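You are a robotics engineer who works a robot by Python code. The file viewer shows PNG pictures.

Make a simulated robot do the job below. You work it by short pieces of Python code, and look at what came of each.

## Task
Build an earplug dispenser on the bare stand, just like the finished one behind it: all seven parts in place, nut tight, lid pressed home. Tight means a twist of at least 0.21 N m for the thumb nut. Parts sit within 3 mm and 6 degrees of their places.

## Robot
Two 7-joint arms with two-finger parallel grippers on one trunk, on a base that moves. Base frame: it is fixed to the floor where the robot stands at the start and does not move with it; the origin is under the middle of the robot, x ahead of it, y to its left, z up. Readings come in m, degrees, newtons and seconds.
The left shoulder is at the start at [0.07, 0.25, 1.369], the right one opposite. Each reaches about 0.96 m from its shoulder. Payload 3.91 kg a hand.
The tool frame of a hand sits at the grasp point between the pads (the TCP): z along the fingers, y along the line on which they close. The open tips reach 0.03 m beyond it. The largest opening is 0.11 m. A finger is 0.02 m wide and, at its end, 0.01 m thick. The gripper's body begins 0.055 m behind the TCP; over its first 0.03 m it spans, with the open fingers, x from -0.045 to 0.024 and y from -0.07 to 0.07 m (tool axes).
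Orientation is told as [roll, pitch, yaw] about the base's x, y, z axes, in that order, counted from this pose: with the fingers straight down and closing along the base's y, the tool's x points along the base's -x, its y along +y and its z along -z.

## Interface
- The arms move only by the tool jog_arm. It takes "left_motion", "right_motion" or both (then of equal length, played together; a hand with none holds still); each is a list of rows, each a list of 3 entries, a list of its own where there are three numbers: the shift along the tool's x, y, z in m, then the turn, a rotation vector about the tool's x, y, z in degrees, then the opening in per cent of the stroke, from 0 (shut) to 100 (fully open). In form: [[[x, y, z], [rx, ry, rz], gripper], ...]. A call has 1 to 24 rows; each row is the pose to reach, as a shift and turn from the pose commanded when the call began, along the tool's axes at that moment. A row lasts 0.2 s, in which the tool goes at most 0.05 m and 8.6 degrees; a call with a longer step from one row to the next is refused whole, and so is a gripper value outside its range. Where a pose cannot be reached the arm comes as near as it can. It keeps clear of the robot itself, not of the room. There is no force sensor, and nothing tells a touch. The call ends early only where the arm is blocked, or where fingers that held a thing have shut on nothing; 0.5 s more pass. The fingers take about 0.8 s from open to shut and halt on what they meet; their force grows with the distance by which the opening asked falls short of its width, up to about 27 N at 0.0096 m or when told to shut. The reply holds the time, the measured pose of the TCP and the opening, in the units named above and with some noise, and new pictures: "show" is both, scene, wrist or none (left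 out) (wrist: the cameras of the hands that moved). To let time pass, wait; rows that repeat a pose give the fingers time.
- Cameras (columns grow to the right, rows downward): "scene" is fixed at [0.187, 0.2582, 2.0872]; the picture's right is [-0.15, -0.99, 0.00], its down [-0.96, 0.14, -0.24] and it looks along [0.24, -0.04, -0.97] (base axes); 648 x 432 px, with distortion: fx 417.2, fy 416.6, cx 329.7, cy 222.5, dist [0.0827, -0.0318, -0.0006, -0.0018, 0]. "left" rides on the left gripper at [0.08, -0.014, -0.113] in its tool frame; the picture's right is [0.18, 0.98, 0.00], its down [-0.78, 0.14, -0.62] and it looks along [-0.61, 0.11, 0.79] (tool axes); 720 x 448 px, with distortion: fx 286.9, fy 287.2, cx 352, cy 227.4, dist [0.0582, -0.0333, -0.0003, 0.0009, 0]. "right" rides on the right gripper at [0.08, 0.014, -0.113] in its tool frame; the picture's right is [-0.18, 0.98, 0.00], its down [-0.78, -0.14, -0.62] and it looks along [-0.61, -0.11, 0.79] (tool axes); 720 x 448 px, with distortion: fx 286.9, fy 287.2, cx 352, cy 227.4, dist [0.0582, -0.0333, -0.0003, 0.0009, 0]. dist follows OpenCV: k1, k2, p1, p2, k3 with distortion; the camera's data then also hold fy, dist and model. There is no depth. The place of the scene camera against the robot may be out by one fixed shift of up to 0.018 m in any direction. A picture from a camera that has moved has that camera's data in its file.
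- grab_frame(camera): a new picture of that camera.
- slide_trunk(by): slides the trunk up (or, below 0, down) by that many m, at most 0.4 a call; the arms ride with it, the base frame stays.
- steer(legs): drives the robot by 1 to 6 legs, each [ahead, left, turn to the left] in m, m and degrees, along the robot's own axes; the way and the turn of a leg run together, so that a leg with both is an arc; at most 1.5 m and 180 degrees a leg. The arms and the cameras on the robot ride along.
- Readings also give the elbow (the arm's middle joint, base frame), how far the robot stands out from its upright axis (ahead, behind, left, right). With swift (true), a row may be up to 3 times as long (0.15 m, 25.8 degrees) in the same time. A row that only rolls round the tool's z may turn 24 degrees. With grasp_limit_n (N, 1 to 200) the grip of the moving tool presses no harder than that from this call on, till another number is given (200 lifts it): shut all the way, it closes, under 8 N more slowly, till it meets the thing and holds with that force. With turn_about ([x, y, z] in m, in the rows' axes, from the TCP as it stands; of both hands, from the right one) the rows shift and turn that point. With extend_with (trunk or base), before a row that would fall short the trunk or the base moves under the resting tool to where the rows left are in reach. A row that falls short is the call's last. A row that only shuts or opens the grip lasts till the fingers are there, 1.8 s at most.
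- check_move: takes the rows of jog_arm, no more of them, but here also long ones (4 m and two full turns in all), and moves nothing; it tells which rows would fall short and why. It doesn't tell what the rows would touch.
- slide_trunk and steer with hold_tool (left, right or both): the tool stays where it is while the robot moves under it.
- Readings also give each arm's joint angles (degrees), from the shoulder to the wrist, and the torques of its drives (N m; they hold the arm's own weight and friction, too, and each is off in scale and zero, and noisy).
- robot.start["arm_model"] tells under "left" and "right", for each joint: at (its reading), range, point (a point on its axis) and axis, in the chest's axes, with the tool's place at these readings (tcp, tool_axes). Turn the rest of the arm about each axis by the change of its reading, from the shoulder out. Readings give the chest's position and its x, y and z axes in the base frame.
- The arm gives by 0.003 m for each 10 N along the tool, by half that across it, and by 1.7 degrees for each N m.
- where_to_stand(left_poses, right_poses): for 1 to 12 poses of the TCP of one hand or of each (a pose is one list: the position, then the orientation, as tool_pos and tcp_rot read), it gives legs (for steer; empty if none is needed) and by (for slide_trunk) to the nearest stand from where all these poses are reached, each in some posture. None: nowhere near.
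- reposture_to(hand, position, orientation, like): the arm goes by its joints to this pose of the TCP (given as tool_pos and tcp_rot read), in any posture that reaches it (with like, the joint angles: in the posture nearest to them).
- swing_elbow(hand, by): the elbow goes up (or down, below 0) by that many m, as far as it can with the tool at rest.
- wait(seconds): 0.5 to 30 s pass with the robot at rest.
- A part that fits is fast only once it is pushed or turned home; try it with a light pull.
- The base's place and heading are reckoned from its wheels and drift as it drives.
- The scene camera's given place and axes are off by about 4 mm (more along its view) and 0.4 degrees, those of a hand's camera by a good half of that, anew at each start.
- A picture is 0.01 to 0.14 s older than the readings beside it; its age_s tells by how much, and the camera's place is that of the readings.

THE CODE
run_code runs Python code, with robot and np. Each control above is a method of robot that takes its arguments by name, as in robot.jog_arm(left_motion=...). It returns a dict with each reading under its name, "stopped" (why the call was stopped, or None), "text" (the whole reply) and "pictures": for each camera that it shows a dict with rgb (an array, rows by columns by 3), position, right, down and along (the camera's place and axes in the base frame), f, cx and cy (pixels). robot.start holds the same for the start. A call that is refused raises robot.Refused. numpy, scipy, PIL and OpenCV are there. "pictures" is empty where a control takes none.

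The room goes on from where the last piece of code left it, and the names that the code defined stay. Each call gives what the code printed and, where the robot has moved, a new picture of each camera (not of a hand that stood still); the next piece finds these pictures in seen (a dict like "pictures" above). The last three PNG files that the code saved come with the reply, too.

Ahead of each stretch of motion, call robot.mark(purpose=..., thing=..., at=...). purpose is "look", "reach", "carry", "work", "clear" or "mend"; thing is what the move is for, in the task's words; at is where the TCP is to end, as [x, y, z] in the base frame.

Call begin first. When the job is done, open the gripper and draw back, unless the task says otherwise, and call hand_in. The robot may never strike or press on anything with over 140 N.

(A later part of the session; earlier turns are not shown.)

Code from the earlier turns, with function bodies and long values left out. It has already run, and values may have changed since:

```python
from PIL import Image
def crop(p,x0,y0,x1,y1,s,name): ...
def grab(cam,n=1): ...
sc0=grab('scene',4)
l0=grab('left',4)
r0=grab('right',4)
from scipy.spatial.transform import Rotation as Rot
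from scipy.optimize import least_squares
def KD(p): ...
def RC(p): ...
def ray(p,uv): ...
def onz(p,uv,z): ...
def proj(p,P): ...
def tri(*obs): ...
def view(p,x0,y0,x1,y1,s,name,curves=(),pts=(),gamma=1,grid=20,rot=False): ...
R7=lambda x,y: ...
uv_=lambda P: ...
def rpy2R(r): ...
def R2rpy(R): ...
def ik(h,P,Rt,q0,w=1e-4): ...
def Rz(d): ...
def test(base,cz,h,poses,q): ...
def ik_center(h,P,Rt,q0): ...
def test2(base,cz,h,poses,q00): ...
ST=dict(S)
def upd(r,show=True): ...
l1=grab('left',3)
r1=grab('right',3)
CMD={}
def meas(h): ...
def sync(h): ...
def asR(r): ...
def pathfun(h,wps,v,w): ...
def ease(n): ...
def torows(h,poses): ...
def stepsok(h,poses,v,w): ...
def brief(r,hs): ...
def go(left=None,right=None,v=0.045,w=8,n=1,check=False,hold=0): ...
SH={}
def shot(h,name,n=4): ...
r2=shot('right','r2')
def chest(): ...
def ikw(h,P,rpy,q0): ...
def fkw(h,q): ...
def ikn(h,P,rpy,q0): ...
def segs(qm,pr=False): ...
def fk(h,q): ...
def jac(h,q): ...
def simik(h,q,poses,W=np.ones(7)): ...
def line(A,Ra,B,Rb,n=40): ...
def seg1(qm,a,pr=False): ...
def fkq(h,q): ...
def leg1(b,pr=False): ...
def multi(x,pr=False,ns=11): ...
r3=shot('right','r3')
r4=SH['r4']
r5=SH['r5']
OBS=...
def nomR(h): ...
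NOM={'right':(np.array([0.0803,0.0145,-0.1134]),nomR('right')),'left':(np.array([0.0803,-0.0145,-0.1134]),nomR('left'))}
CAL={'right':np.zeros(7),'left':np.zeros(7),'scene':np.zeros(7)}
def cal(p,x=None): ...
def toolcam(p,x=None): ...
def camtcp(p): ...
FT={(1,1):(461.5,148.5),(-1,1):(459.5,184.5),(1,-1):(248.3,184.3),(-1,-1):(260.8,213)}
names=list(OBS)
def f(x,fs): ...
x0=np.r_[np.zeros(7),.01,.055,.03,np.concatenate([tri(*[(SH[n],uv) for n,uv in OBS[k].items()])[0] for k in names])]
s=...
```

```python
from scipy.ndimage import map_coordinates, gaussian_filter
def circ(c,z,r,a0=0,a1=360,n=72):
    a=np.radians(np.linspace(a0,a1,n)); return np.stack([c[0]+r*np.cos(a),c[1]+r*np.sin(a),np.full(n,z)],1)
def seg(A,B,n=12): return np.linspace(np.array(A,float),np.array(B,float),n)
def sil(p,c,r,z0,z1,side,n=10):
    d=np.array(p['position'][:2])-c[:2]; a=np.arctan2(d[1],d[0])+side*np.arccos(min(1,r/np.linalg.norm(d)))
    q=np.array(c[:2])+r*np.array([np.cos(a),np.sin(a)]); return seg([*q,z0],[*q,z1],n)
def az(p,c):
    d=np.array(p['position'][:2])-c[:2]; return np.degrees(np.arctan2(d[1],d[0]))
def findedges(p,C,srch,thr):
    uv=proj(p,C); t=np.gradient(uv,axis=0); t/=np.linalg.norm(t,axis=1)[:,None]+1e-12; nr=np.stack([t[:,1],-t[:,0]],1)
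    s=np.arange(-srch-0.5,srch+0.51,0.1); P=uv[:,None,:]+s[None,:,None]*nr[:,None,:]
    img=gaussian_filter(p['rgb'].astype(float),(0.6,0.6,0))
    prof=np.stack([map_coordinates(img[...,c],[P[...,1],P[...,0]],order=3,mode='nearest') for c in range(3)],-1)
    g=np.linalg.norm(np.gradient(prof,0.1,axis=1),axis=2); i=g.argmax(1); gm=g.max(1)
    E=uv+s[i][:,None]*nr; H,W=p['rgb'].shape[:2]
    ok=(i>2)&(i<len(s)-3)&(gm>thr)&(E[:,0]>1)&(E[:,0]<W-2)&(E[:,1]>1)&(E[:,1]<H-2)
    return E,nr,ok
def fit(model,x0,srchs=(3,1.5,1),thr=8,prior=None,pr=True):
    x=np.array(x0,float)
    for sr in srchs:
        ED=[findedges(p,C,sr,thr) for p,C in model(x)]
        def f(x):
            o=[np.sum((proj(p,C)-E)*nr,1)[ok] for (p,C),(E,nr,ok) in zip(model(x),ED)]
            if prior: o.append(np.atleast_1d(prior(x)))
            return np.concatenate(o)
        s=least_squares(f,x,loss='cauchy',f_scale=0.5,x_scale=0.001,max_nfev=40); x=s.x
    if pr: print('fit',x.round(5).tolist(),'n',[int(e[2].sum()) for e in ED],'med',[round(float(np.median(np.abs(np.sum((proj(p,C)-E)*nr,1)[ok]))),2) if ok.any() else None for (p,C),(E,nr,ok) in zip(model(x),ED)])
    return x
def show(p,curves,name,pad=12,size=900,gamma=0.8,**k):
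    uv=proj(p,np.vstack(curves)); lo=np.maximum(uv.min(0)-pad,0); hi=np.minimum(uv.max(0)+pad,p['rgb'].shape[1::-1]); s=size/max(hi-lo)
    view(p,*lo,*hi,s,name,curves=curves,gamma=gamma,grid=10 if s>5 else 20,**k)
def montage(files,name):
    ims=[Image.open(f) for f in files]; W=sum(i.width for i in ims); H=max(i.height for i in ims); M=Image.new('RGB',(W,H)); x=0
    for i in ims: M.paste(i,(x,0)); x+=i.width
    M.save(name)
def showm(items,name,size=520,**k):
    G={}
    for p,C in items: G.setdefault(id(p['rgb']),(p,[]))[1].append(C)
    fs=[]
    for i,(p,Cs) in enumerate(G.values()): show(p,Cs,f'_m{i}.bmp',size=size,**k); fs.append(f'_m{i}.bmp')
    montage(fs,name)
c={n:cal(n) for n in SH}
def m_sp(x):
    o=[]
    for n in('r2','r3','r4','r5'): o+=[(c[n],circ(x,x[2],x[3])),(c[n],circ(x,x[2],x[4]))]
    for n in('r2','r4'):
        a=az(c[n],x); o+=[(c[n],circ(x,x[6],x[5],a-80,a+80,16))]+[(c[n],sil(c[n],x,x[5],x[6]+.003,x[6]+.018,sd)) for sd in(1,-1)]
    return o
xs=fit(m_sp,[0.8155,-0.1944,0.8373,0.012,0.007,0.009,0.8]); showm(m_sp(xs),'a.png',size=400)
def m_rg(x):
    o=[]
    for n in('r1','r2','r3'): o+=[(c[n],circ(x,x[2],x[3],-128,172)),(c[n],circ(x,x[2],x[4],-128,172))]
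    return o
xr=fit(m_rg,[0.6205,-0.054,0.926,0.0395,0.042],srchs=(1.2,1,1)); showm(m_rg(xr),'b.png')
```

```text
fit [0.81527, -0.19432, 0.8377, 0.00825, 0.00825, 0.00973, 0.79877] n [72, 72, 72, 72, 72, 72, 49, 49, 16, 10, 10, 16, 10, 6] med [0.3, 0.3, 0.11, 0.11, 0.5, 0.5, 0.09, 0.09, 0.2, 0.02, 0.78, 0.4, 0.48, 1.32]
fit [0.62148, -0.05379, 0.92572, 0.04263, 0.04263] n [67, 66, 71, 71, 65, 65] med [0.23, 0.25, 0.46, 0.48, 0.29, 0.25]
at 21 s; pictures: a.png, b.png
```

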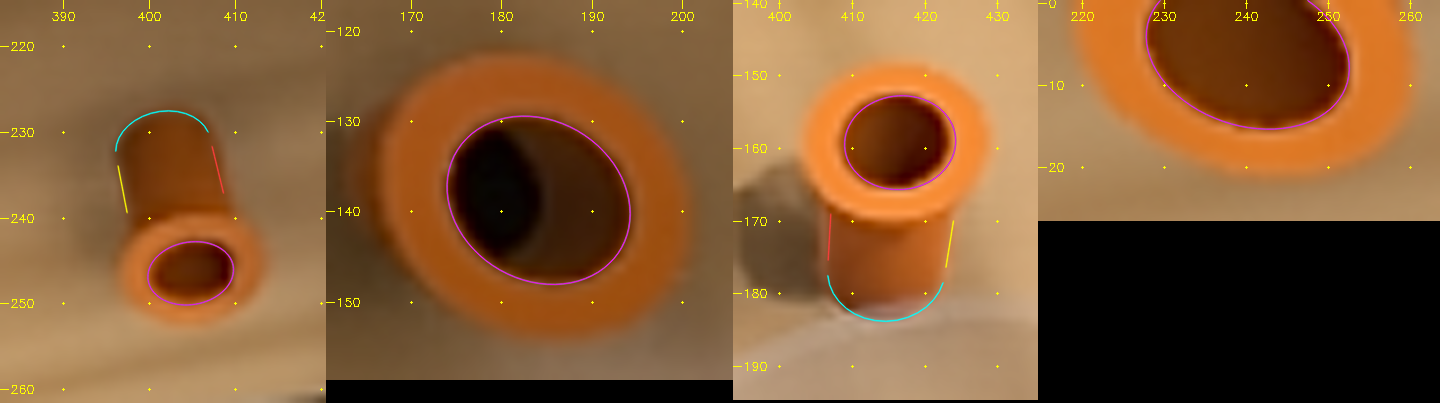

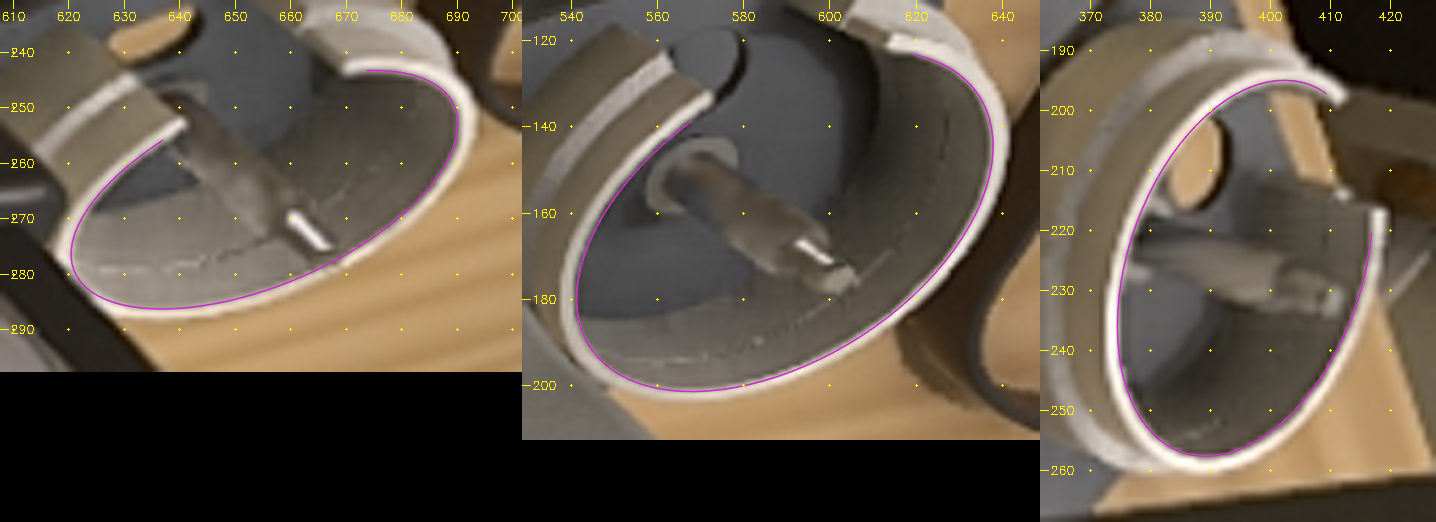

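```python
xs=fit(m_sp,[0.8153,-0.1943,0.8377,0.0137,0.0082,0.0098,0.799],srchs=(1.5,1)); showm(m_sp(xs),'a.png',size=400)
xr=fit(m_rg,[0.6215,-0.0538,0.9257,0.0427,0.0456],srchs=(0.8,0.8))
AX=xr[:2]; A0=202.2
def standcurves(p,AX=AX,zd=0.8895):
    hc=AX+0.0275*np.array([np.cos(np.radians(A0)),np.sin(np.radians(A0))])
    return [circ(hc,zd,0.011),circ(AX,zd+.003,0.011),circ(AX,0.9315,0.007),circ(AX,0.9466,0.004),circ(AX,0.9115,0.049,A0+23,A0+337),circ(AX,zd,0.049,A0+23,A0+337)]
showm([(c[n],C) for n in('r2','r3') for C in standcurves(c[n])],'b.png',size=750)
```

```text
fit [0.81532, -0.19434, 0.83758, 0.01392, 0.00826, 0.00977, 0.79882] n [63, 72, 72, 72, 72, 72, 44, 49, 16, 10, 10, 16, 10, 7] med [0.37, 0.3, 0.14, 0.2, 0.43, 0.51, 0.16, 0.07, 0.19, 0.03, 0.75, 0.35, 0.43, 1.21]
fit [0.62142, -0.05395, 0.92548, 0.04271, 0.04583] n [68, 47, 72, 71, 64, 58] med [0.45, 0.56, 0.27, 0.17, 0.43, 0.29]
at 21 s; pictures: a.png, b.png
```

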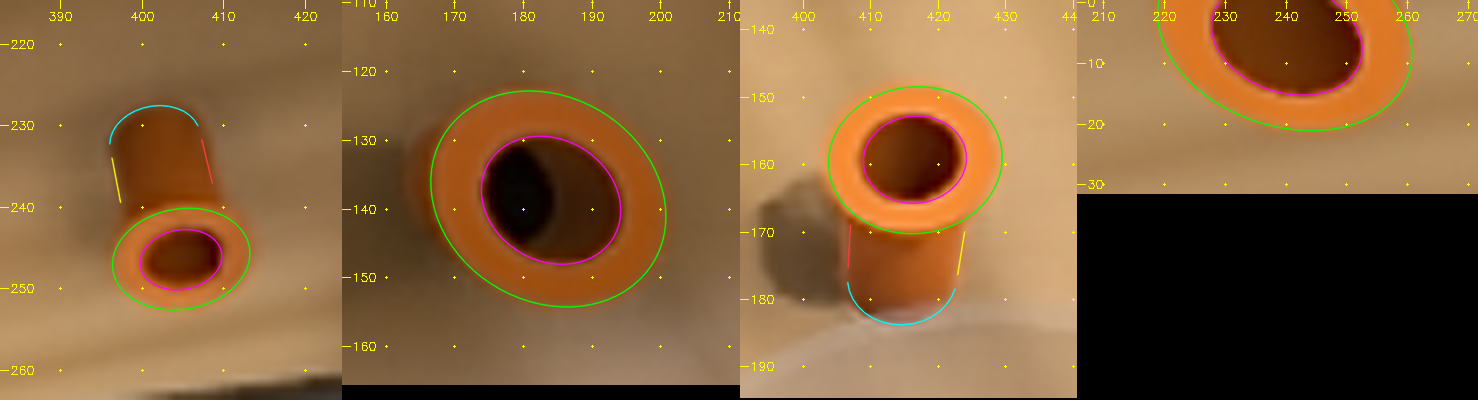

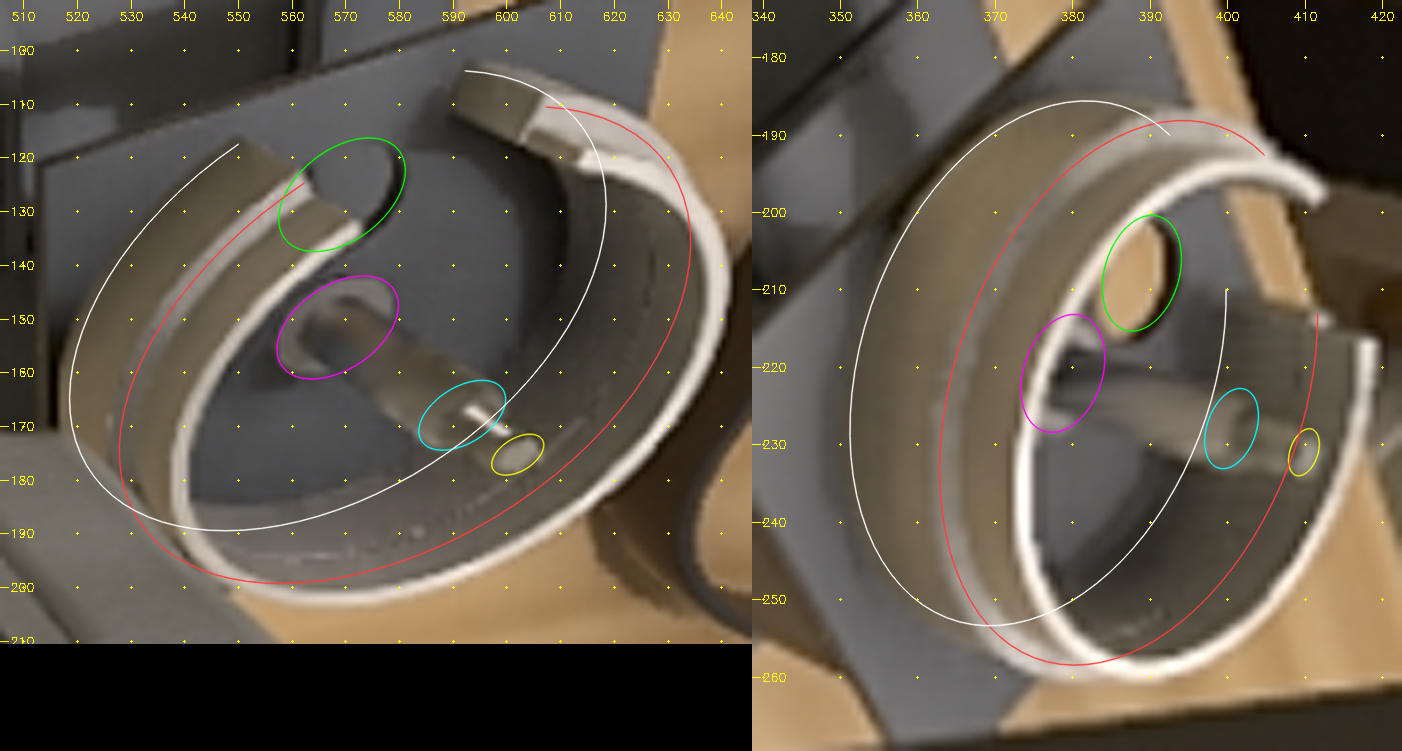

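```python
def onplane(p,uv,ax,val):
    o,d=ray(p,uv); return o+d*(val-o[ax])/d[ax]
tc=toolcam('r5')
view(r5,440,135,610,265,7,'a.png',gamma=0.55,grid=10)
view(r2,140,170,280,300,7,'b.png',gamma=0.7,grid=10)
for uv in [(461.5,148.5),(467,147.5),(481,146),(501,170),(517,171),(549,205),(585,238),(548,246),(535,247)]: print(uv,(onplane(tc,uv,0,0.01)*1000).round(1))
for uv in [(248.3,184.3),(233,185.5),(215,214),(200,220),(178,255),(153,287)]: print(uv,(onplane(tc,uv,0,0.01)*1000).round(1))
```

```text
(461.5, 148.5) [10.  56.6 31.7]
(467, 147.5) [10.  59.3 31.8]
(481, 146) [10.  65.6 30.8]
(501, 170) [10.  65.1  5.5]
(517, 171) [10.  70.3  2.7]
(549, 205) [ 10.   69.9 -22.4]
(585, 238) [ 10.   70.9 -40.2]
(548, 246) [ 10.   60.  -41.7]
(535, 247) [ 10.   56.5 -41.5]
(248.3, 184.3) [ 10.  -55.7  30.4]
(233, 185.5) [ 10.  -64.8  31.7]
(215, 214) [ 10.  -64.7   5. ]
(200, 220) [ 10.  -70.7   1.7]
(178, 255) [ 10.  -69.6 -21.9]
(153, 287) [ 10.  -70.8 -37.9]
at 21 s; pictures: a.png, b.png
```

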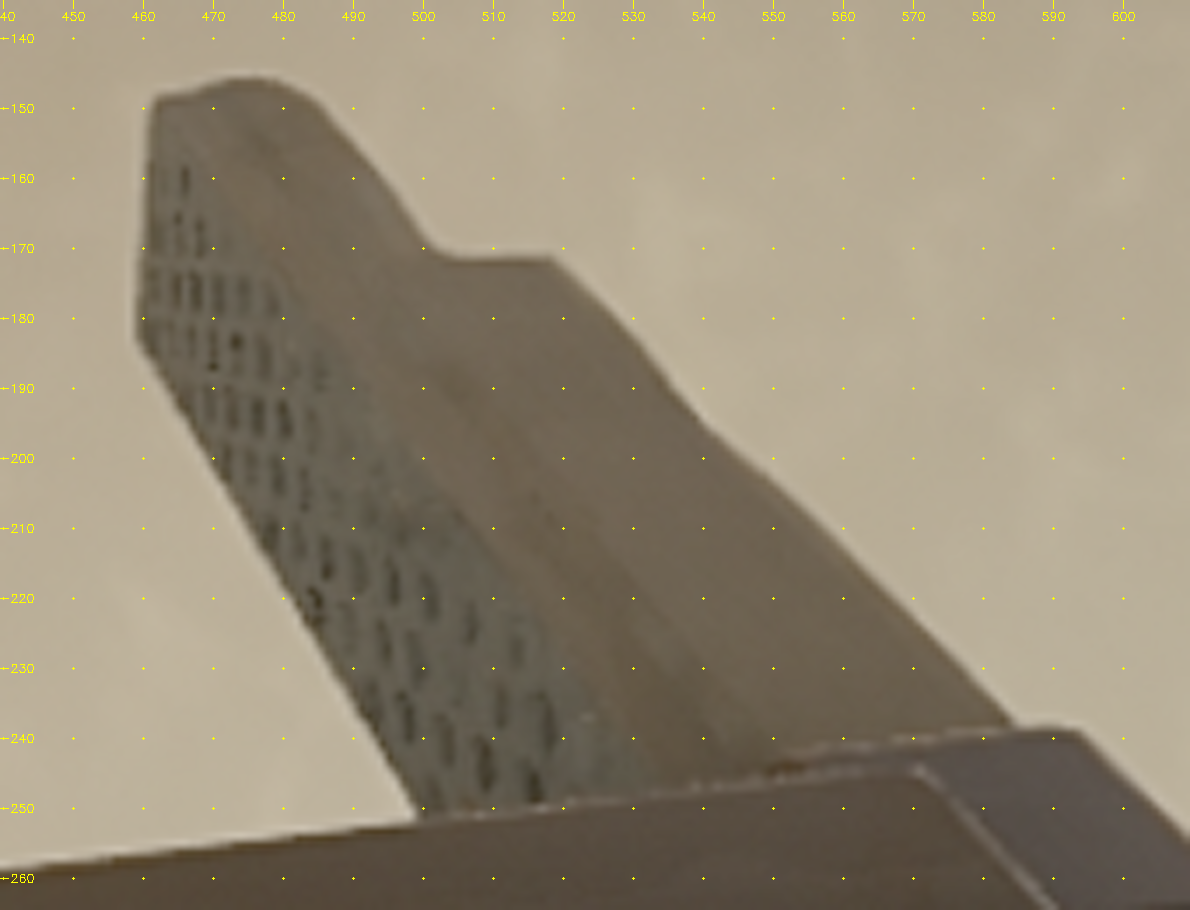

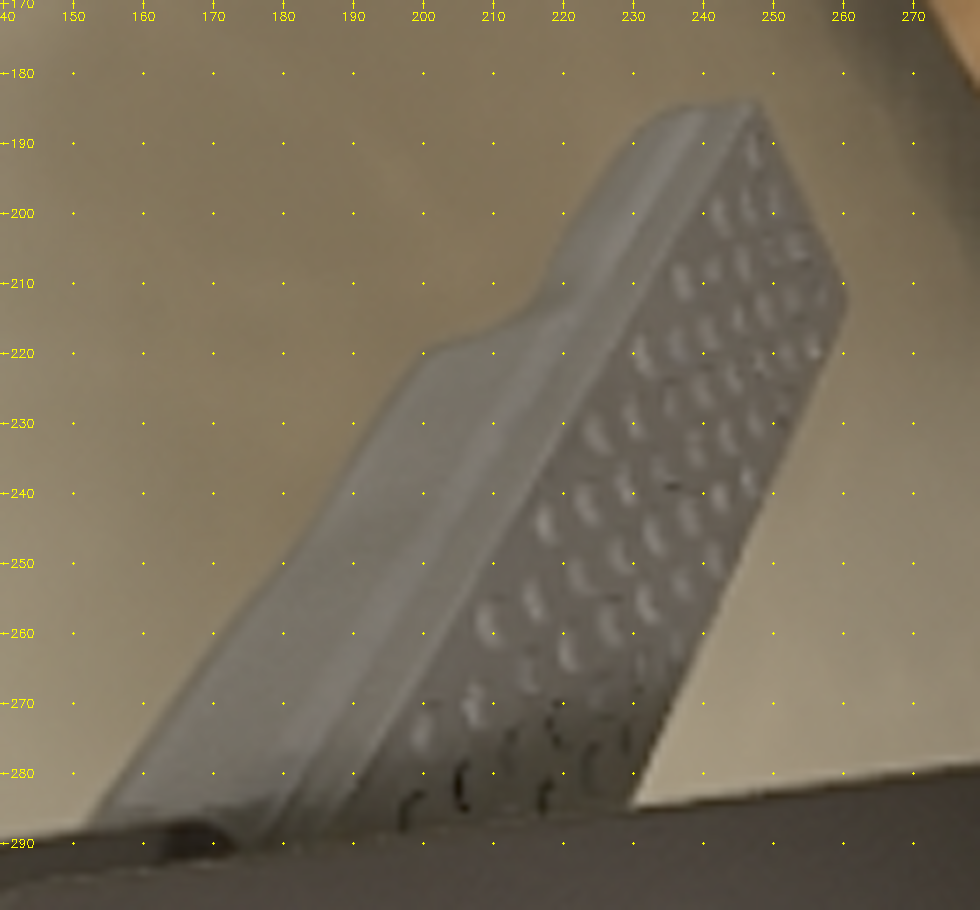

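```python
for uv in [(175,294),(572,243),(140,291),(597,240)]: print(uv,(onplane(tc,uv,0,0.024)*1000).round(1),(onplane(tc,uv,2,-0.055)*1000).round(1))
view(r5,315,0,480,140,7,'a.png',gamma=1,grid=10,curves=[])
ZT=0.799
print(onz(c['r5'],(402,130),0.91),onz(c['r5'],(410,71),0.91),onz(c['r5'],(342,112),0.91),onz(c['r5'],(463,88),0.91))
def m_tb(x): return [(c['r5'],circ(x,x[2],x[3])),(c['r4'],circ(x,x[2],x[3],-130,-10)),(c['r4'],circ(x,ZT,x[3],-150,-20))]+[(c['r5'],sil(c['r5'],x,x[3],0.83,0.9,s)) for s in(1,-1)]
showm(m_tb([0.815,-0.08,0.91,0.049]),'b.png',size=700,gamma=1)
```

```text
(175, 294) [ 24.  -45.  -55.9] [ 23.1 -46.  -55. ]
(572, 243) [ 24.   55.3 -55.1] [ 23.9  55.4 -55. ]
(140, 291) [ 24.  -56.9 -53.1] [ 25.9 -54.4 -55. ]
(597, 240) [ 24.   60.6 -55.1] [ 23.9  60.7 -55. ]
[ 0.8652 -0.0528  0.91  ] [ 0.7667 -0.0962  0.91  ] [ 0.8234 -0.1273  0.91  ] [ 0.7863 -0.0406  0.91  ]
at 21 s; pictures: a.png, b.png
```

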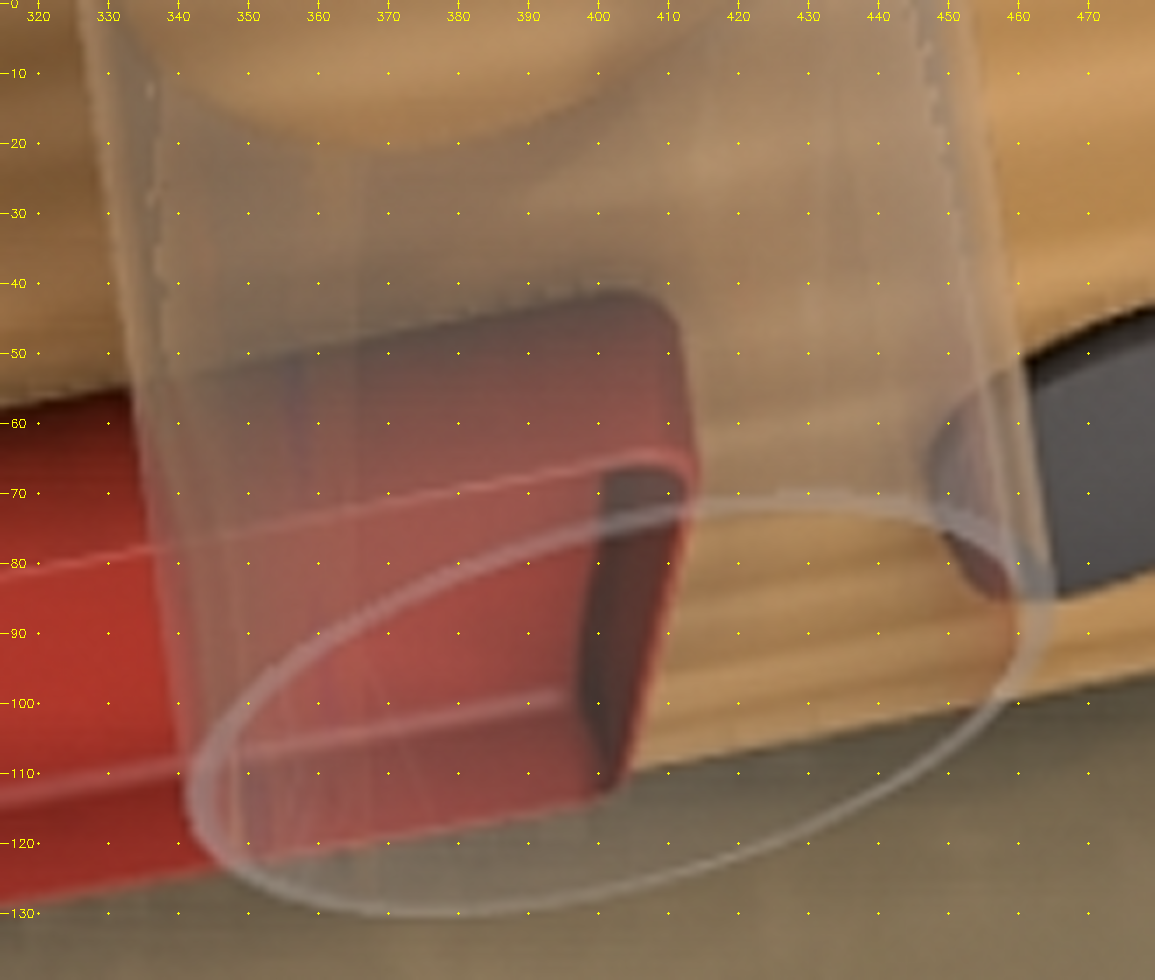

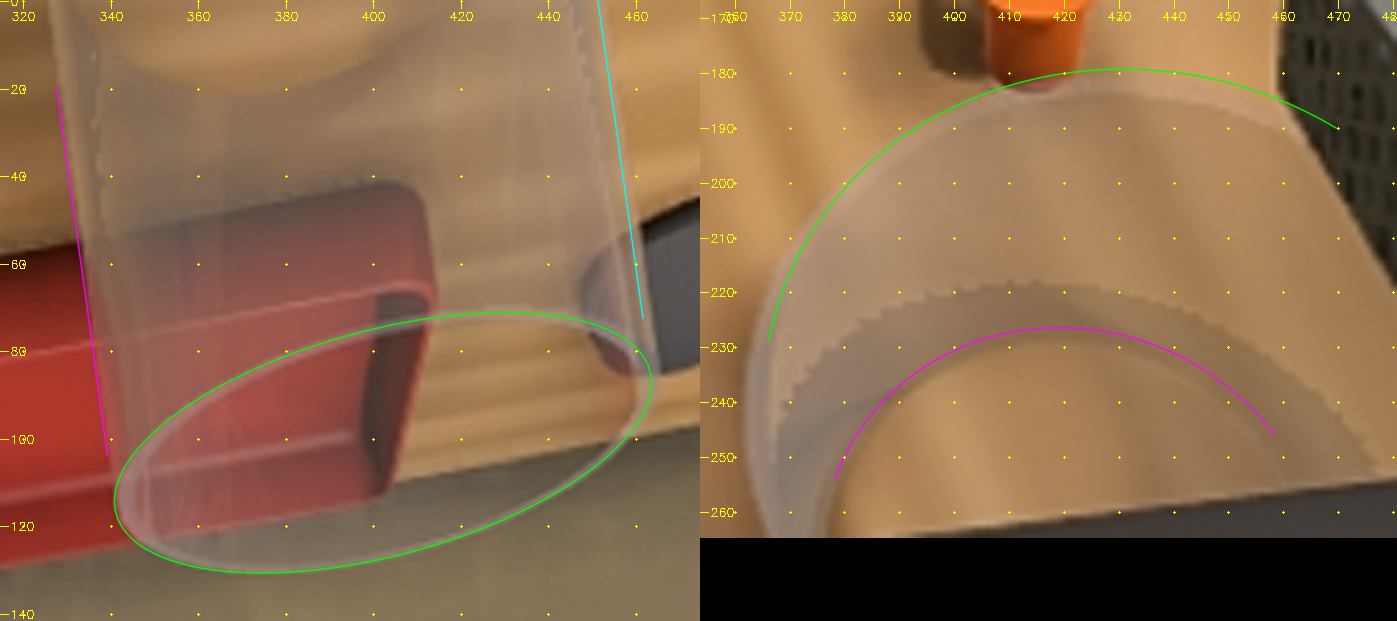

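```python
def csync(name):
    p=SH[name]; t,R=camtcp(p); h=p['hand']; print(name,'actual-cmd mm',((t-CMD[h][0])*1000).round(2),'deg',Rot.from_matrix(R@CMD[h][1].T).as_rotvec(degrees=True).round(2),'at',t,R2rpy(R).round(2)); CMD[h]=(t,R)
def look(h,name,n=4,sy=True):
    shot(h,name,n); c[name]=cal(name)
    if h!='scene':
        if sy: csync(name)
        else:
            t,R=camtcp(name); print(name,'actual-cmd mm',((t-CMD[h][0])*1000).round(2),'deg',Rot.from_matrix(R@CMD[h][1].T).as_rotvec(degrees=True).round(2),'at',t,R2rpy(R).round(2))
    return c[name]
def at(Pw,rpy,off): return np.array(Pw,float)-asR(rpy)@np.array(off,float)
pc=lambda mm:mm/1.1
csync('r5')
SP=np.array([xs[0],xs[1],xs[2]-0.001]); OFFS=[0.0055,0,0.025]
G=at(SP,[0,10,0],OFFS); print(G)
robot.mark(purpose='reach',thing='spout',at=G.tolist())
go(right=[([0.80,-0.192,0.97],[0,-5,5],pc(46)),(G+[0,0,0.04],[0,10,0],pc(46))])
look('right','r6')
def m_sp6(x):
    p=c['r6']; a=az(p,x); return [(p,circ(x,xs[2],x[2])),(p,circ(x,xs[2],x[3])),(p,circ(x,x[5],x[4],a-80,a+80,16))]+[(p,sil(p,x,x[4],x[5]+.003,x[5]+.018,sd)) for sd in(1,-1)]
x6=fit(m_sp6,[xs[0],xs[1],.014,.0082,.01,.799]); showm(m_sp6(x6),'a.png',size=800)
```

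```text
r5 actual-cmd mm [-0.51 -0.06 -0.22] deg [ 0.04 -0.02 -0.03] at [ 0.7303 -0.1589  1.0023] [  0.35 -50.34  22.44]
[ 0.8251 -0.1943  0.8602]
t 23.4 stopped: None
  right [ 0.8243 -0.1941  0.9103] [1.2, 9.5, 0.5] gap 0.0456 meas-cmd mm [-0.8  0.2 10.1] 
    q [48.9, 16.5, -32.6, 46.9, 37.2, -96.8, 10.2] tq [15.69, 2.31, 0.93, 2.81, -0.64, 1.52, 0.18] elbow uv [ 0.357 -0.422  1.131]
  chest [0.1173, 0.0999, 1.3694] {"right joints allow a turn about the tool's z of": [180.0, -190.0]}
r6 actual-cmd mm [-2.71 -1.73 10.01] deg [ 1.09 -0.51  0.33] at [ 0.8224 -0.1961  0.9103] [1.1  9.49 0.51]
fit [0.81507, -0.19671, 0.01401, 0.00829, 0.01344, 0.81737] n [72, 72, 11, 7, 8] med [0.09, 0.1, 0.3, 0.26, 0.49]
at 23 s; pictures: scene, right, a.png
```

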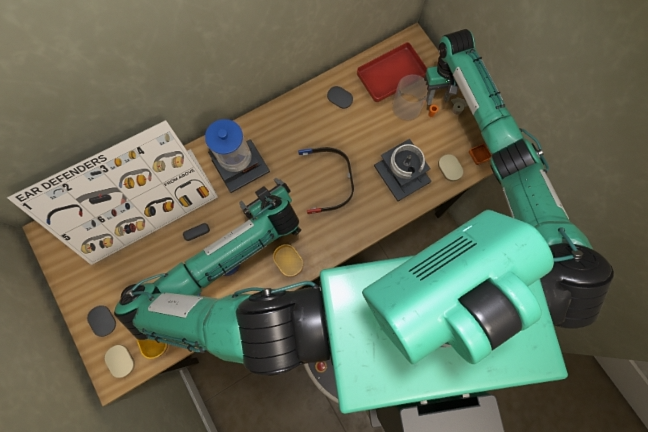

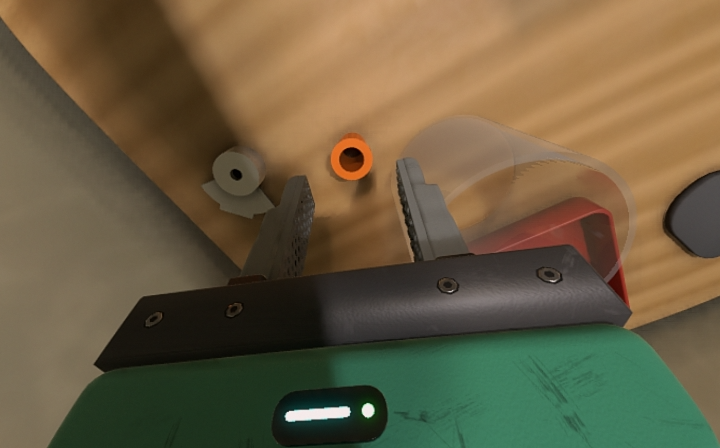

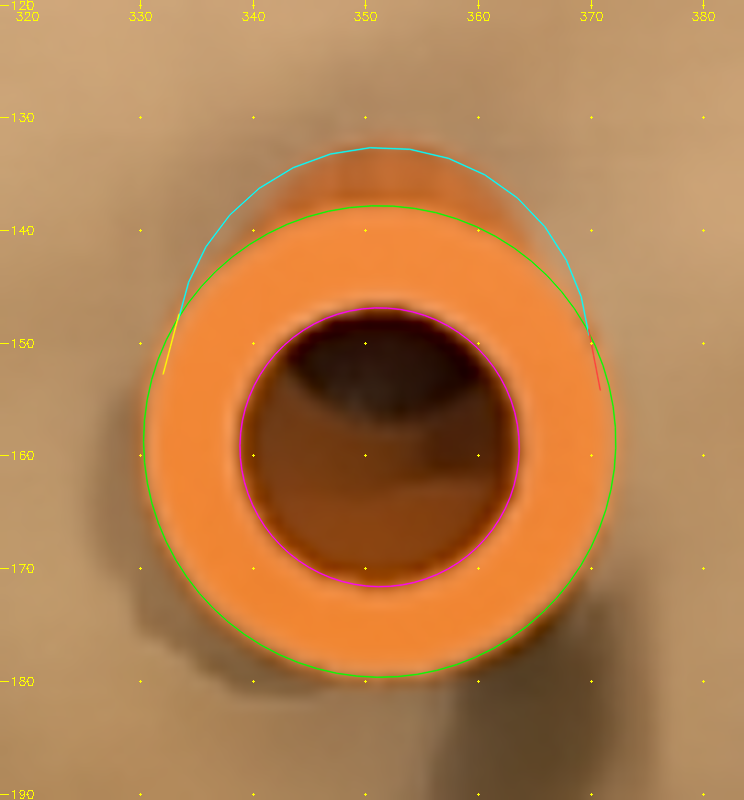

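```python
look('scene','s3')
view(c['s3'],375,45,495,145,9,'a.png',gamma=0.8,grid=10)
view(c['r6'],380,90,660,320,4.5,'b.png',gamma=0.8,curves=[circ([0.816,-0.079],0.91,0.049),circ([0.816,-0.079],0.799,0.049)])
view(SH['sc2'],375,45,495,145,9,'c.png',gamma=0.8,grid=10)
```

```text
at 23 s; pictures: a.png, b.png, c.png
```

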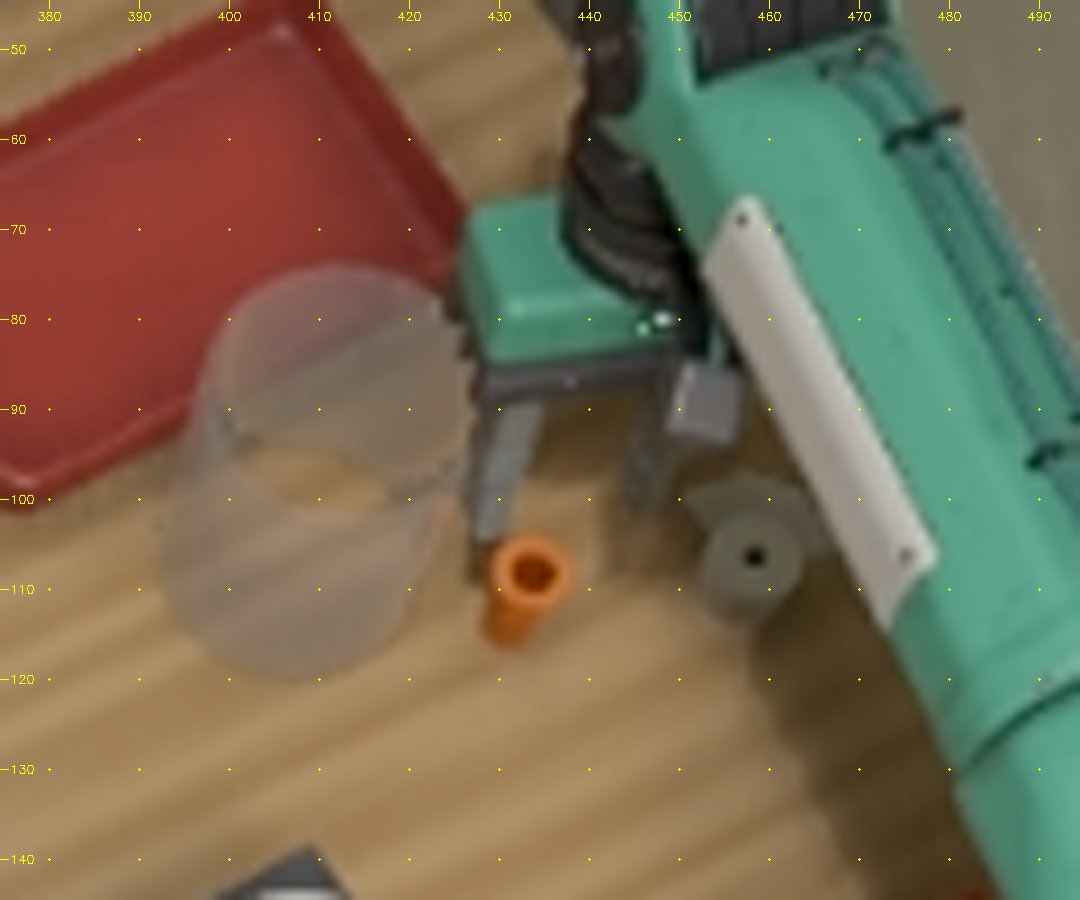

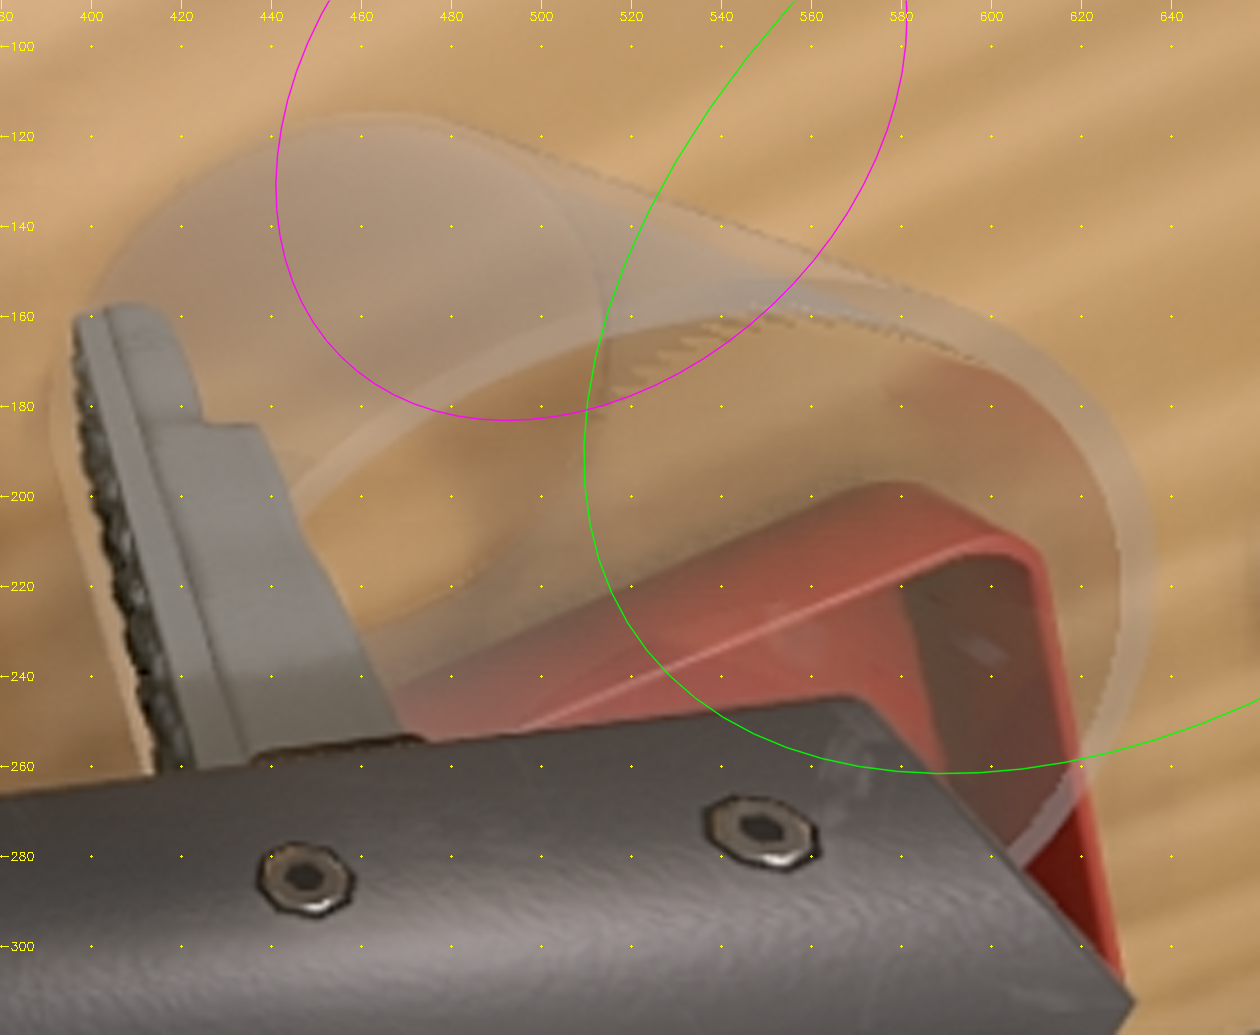

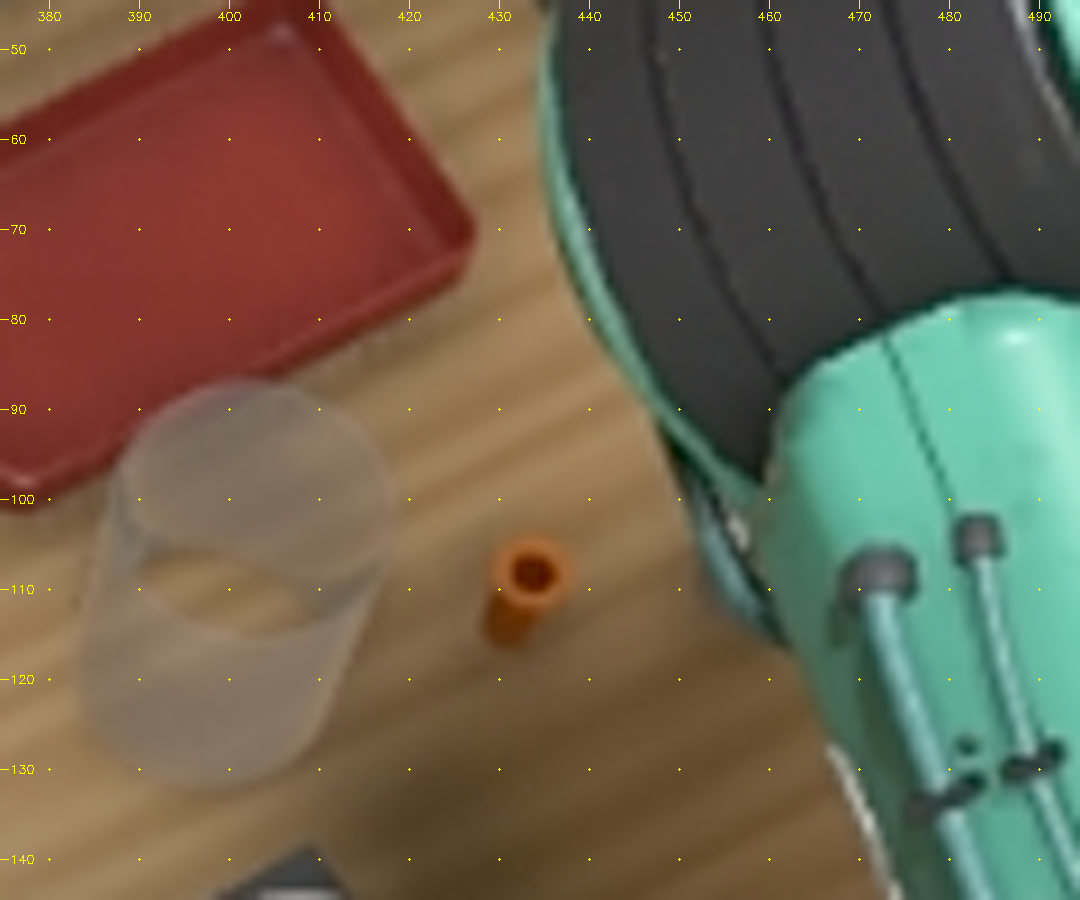

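```python
def fitpts(items,x0):
    # items: list of (p, uvs, fn(x)->curve)
    def f(x):
        o=[]
        for p,uvs,fn in items:
            q=proj(p,fn(x)); 
            for uv in uvs:
                a=q[:-1]; d=q[1:]-a; t=np.clip(((uv-a)*d).sum(1)/(d*d).sum(1),0,1); D=a+t[:,None]*d-uv; i=np.linalg.norm(D,axis=1).argmin()
                o.append(np.linalg.norm(D[i])*np.sign(D[i,0]*d[i,1]-D[i,1]*d[i,0]))
        return np.array(o)
    s=least_squares(f,x0,x_scale=0.001); print(s.x,s.fun.round(1)); return s.x
p=c['r6']
xt=fitpts([(p,np.array([(443,195),(480,170),(520,156),(560,152),(600,163),(625,188),(636,222),(628,260),(608,282)]),lambda x:circ(x,x[2],x[3],n=200)),
 (p,np.array([(391,180),(400,153),(420,130),(440,119),(465,115),(485,118)]),lambda x:circ(x,ZT,x[3],n=200))],[0.85,-0.115,0.91,0.049])
t,R=camtcp('r6'); print('tube top in tool',R.T@(np.array([xt[0],xt[1],xt[2]])-t))
view(p,0,0,720,448,2,'a.png',curves=[circ(xt,xt[2],xt[3]),circ(xt,ZT,xt[3])],gamma=0.7)
print(ST['right_joint torques'],ST['robot x, y, heading'],ST['chest axes'])
view(c['s3'],0,0,648,432,2.4,'b.png',grid=0)
```

```text
[ 0.8601 -0.1193  0.9062  0.0533] [ 1.2  0.5 -0.1  0.3 -0.6 -2.5  0.   3.  -0.6 -2.5 -1.   0.7  1.2  0.7  0.6]
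tube top in tool [-0.0385  0.0765 -0.0008]
[15.69, 2.31, 0.93, 2.81, -0.64, 1.52, 0.18] [0.1189, 0.1008, 0.2] [[1.0, -0.0006, 0.0005], [0.0006, 1.0, -0.0011], [-0.0005, 0.0011, 1.0]]
at 23 s; pictures: a.png, b.png
```

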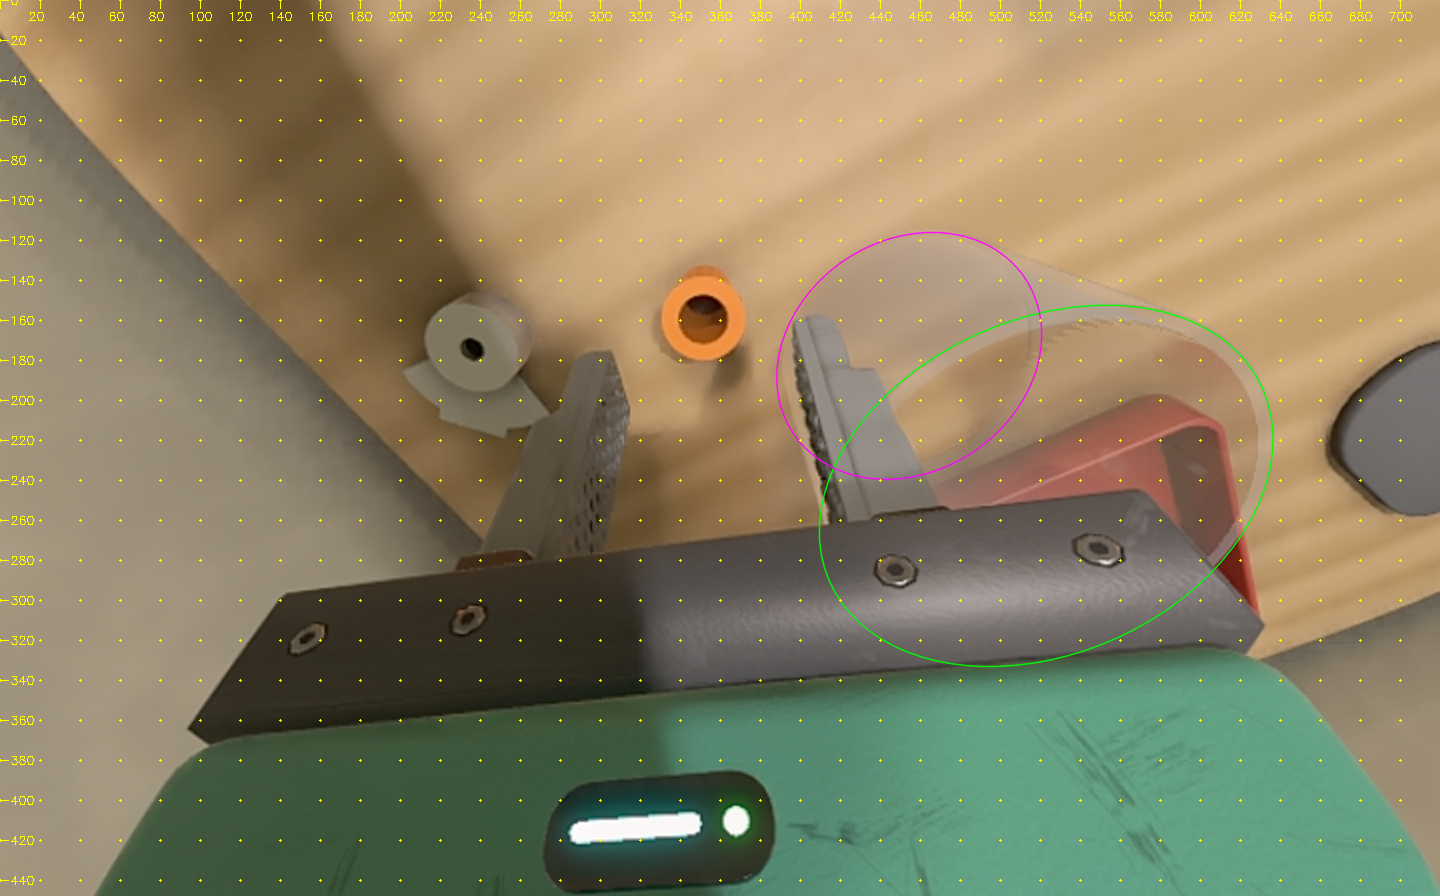

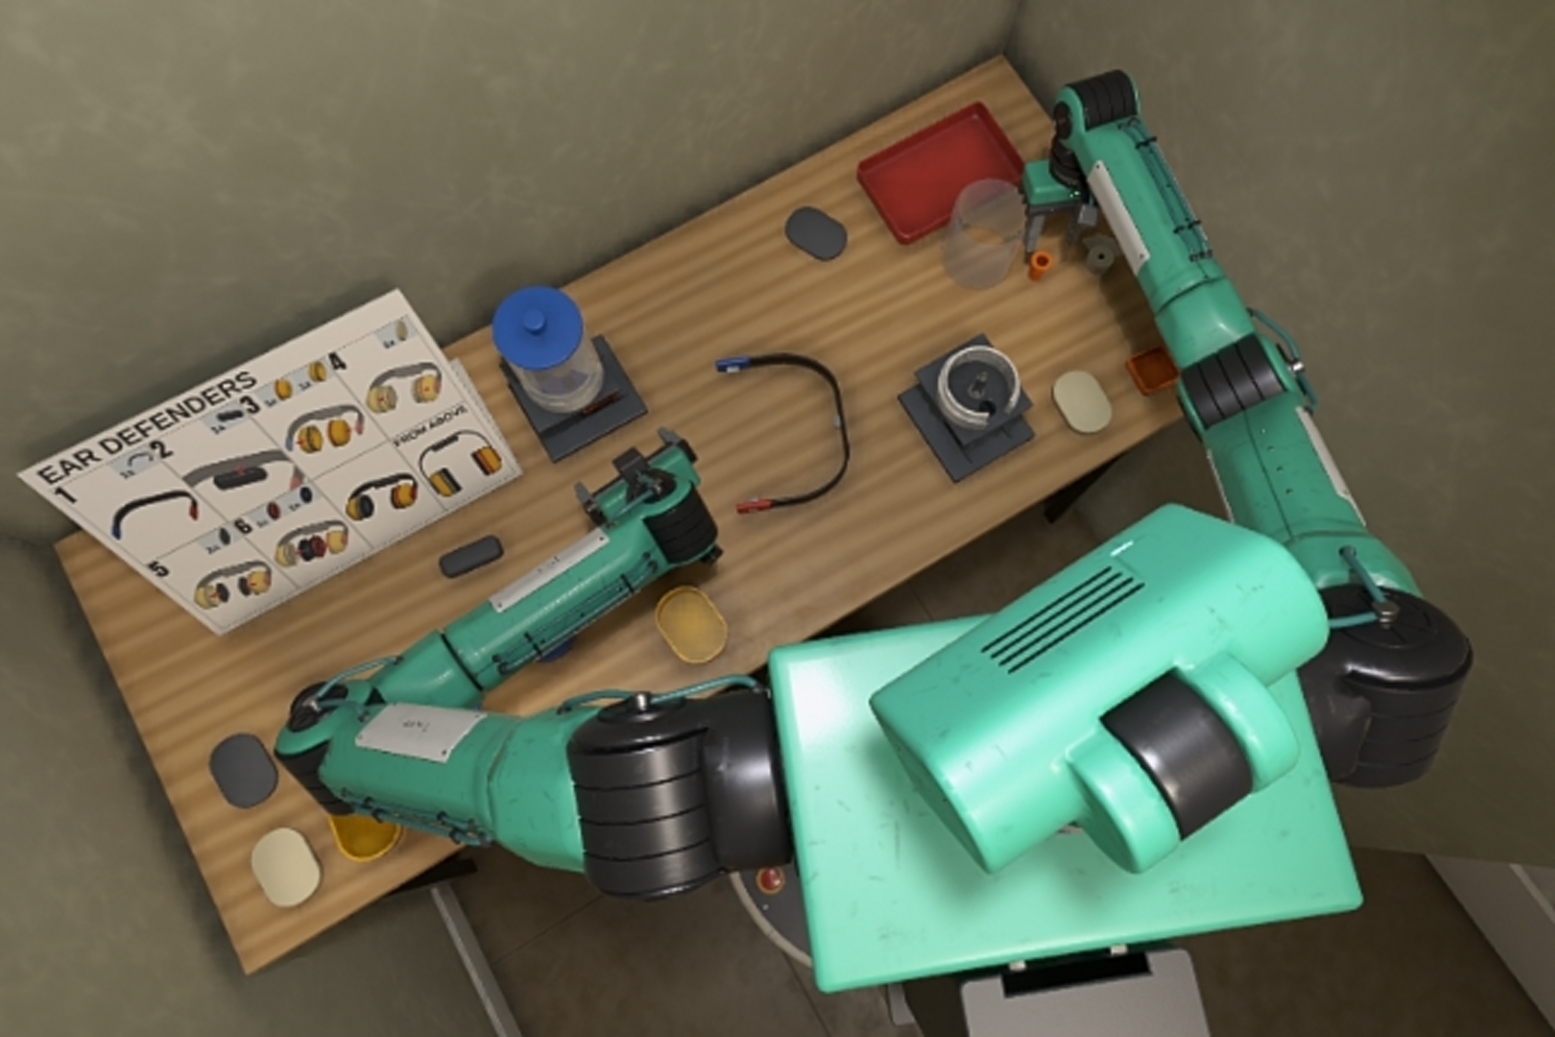

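```python
d=onz(sc0,(407,106),ZT+.012)-onz(sc0,(398,118.5),ZT+.012); print('shift',d, onz(sc0,(412.5,88.5),.92)-onz(sc0,(403,101),.92))
CMD['right']=(G+[0,0,0.04],rpy2R([0,10,0]))
RS=[0,10,-74]; G2=at(SP,RS,OFFS); print(G2)
robot.mark(purpose='mend',thing='spout',at=G2.tolist())
go(right=[(G+[-.005,-.009,0.075],[0,10,-4],pc(44)),(G2+[-.006,-.010,0.075],[0,10,-52],pc(42)),(G2+[0,0,0.03],RS,pc(42))])
look('right','r7'); look('scene','s4')
def m_sp1(p): return lambda x:[(p,circ(x,x[2],0.014)),(p,circ(x,x[2],0.00828))]
x7=fit(m_sp1(c['r7']),xs[:3]); showm(m_sp1(c['r7'])(x7),'a.png',size=700)
```

```text
shift [ 0.0404 -0.038   0.    ] [ 0.0373 -0.0367  0.    ]
[ 0.818  -0.2037  0.8602]
t 26.0 stopped: None
  right [ 0.8186 -0.2042  0.8898] [0.0, 9.8, -73.7] gap 0.0428 meas-cmd mm [ 0.6 -0.5 -0.4] 
    q [40.2, 14.0, -13.2, 54.1, 28.7, -94.3, 76.6] tq [24.59, 4.74, 2.92, 8.72, 0.27, 0.04, -0.04] elbow uv [ 0.326 -0.396  1.086]
  chest [0.1228, 0.0985, 1.3692] {"right joints allow a turn about the tool's z of": [120.0, -260.0]}
r7 actual-cmd mm [ 0.39 -1.03 -0.18] deg [-0.17 -0.2   0.13] at [ 0.8184 -0.2048  0.8901] [  0.14   9.78 -73.85]
fit [0.81618, -0.19415, 0.83716] n [72, 72] med [0.09, 0.1]
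at 26 s; pictures: scene, right, a.png
```

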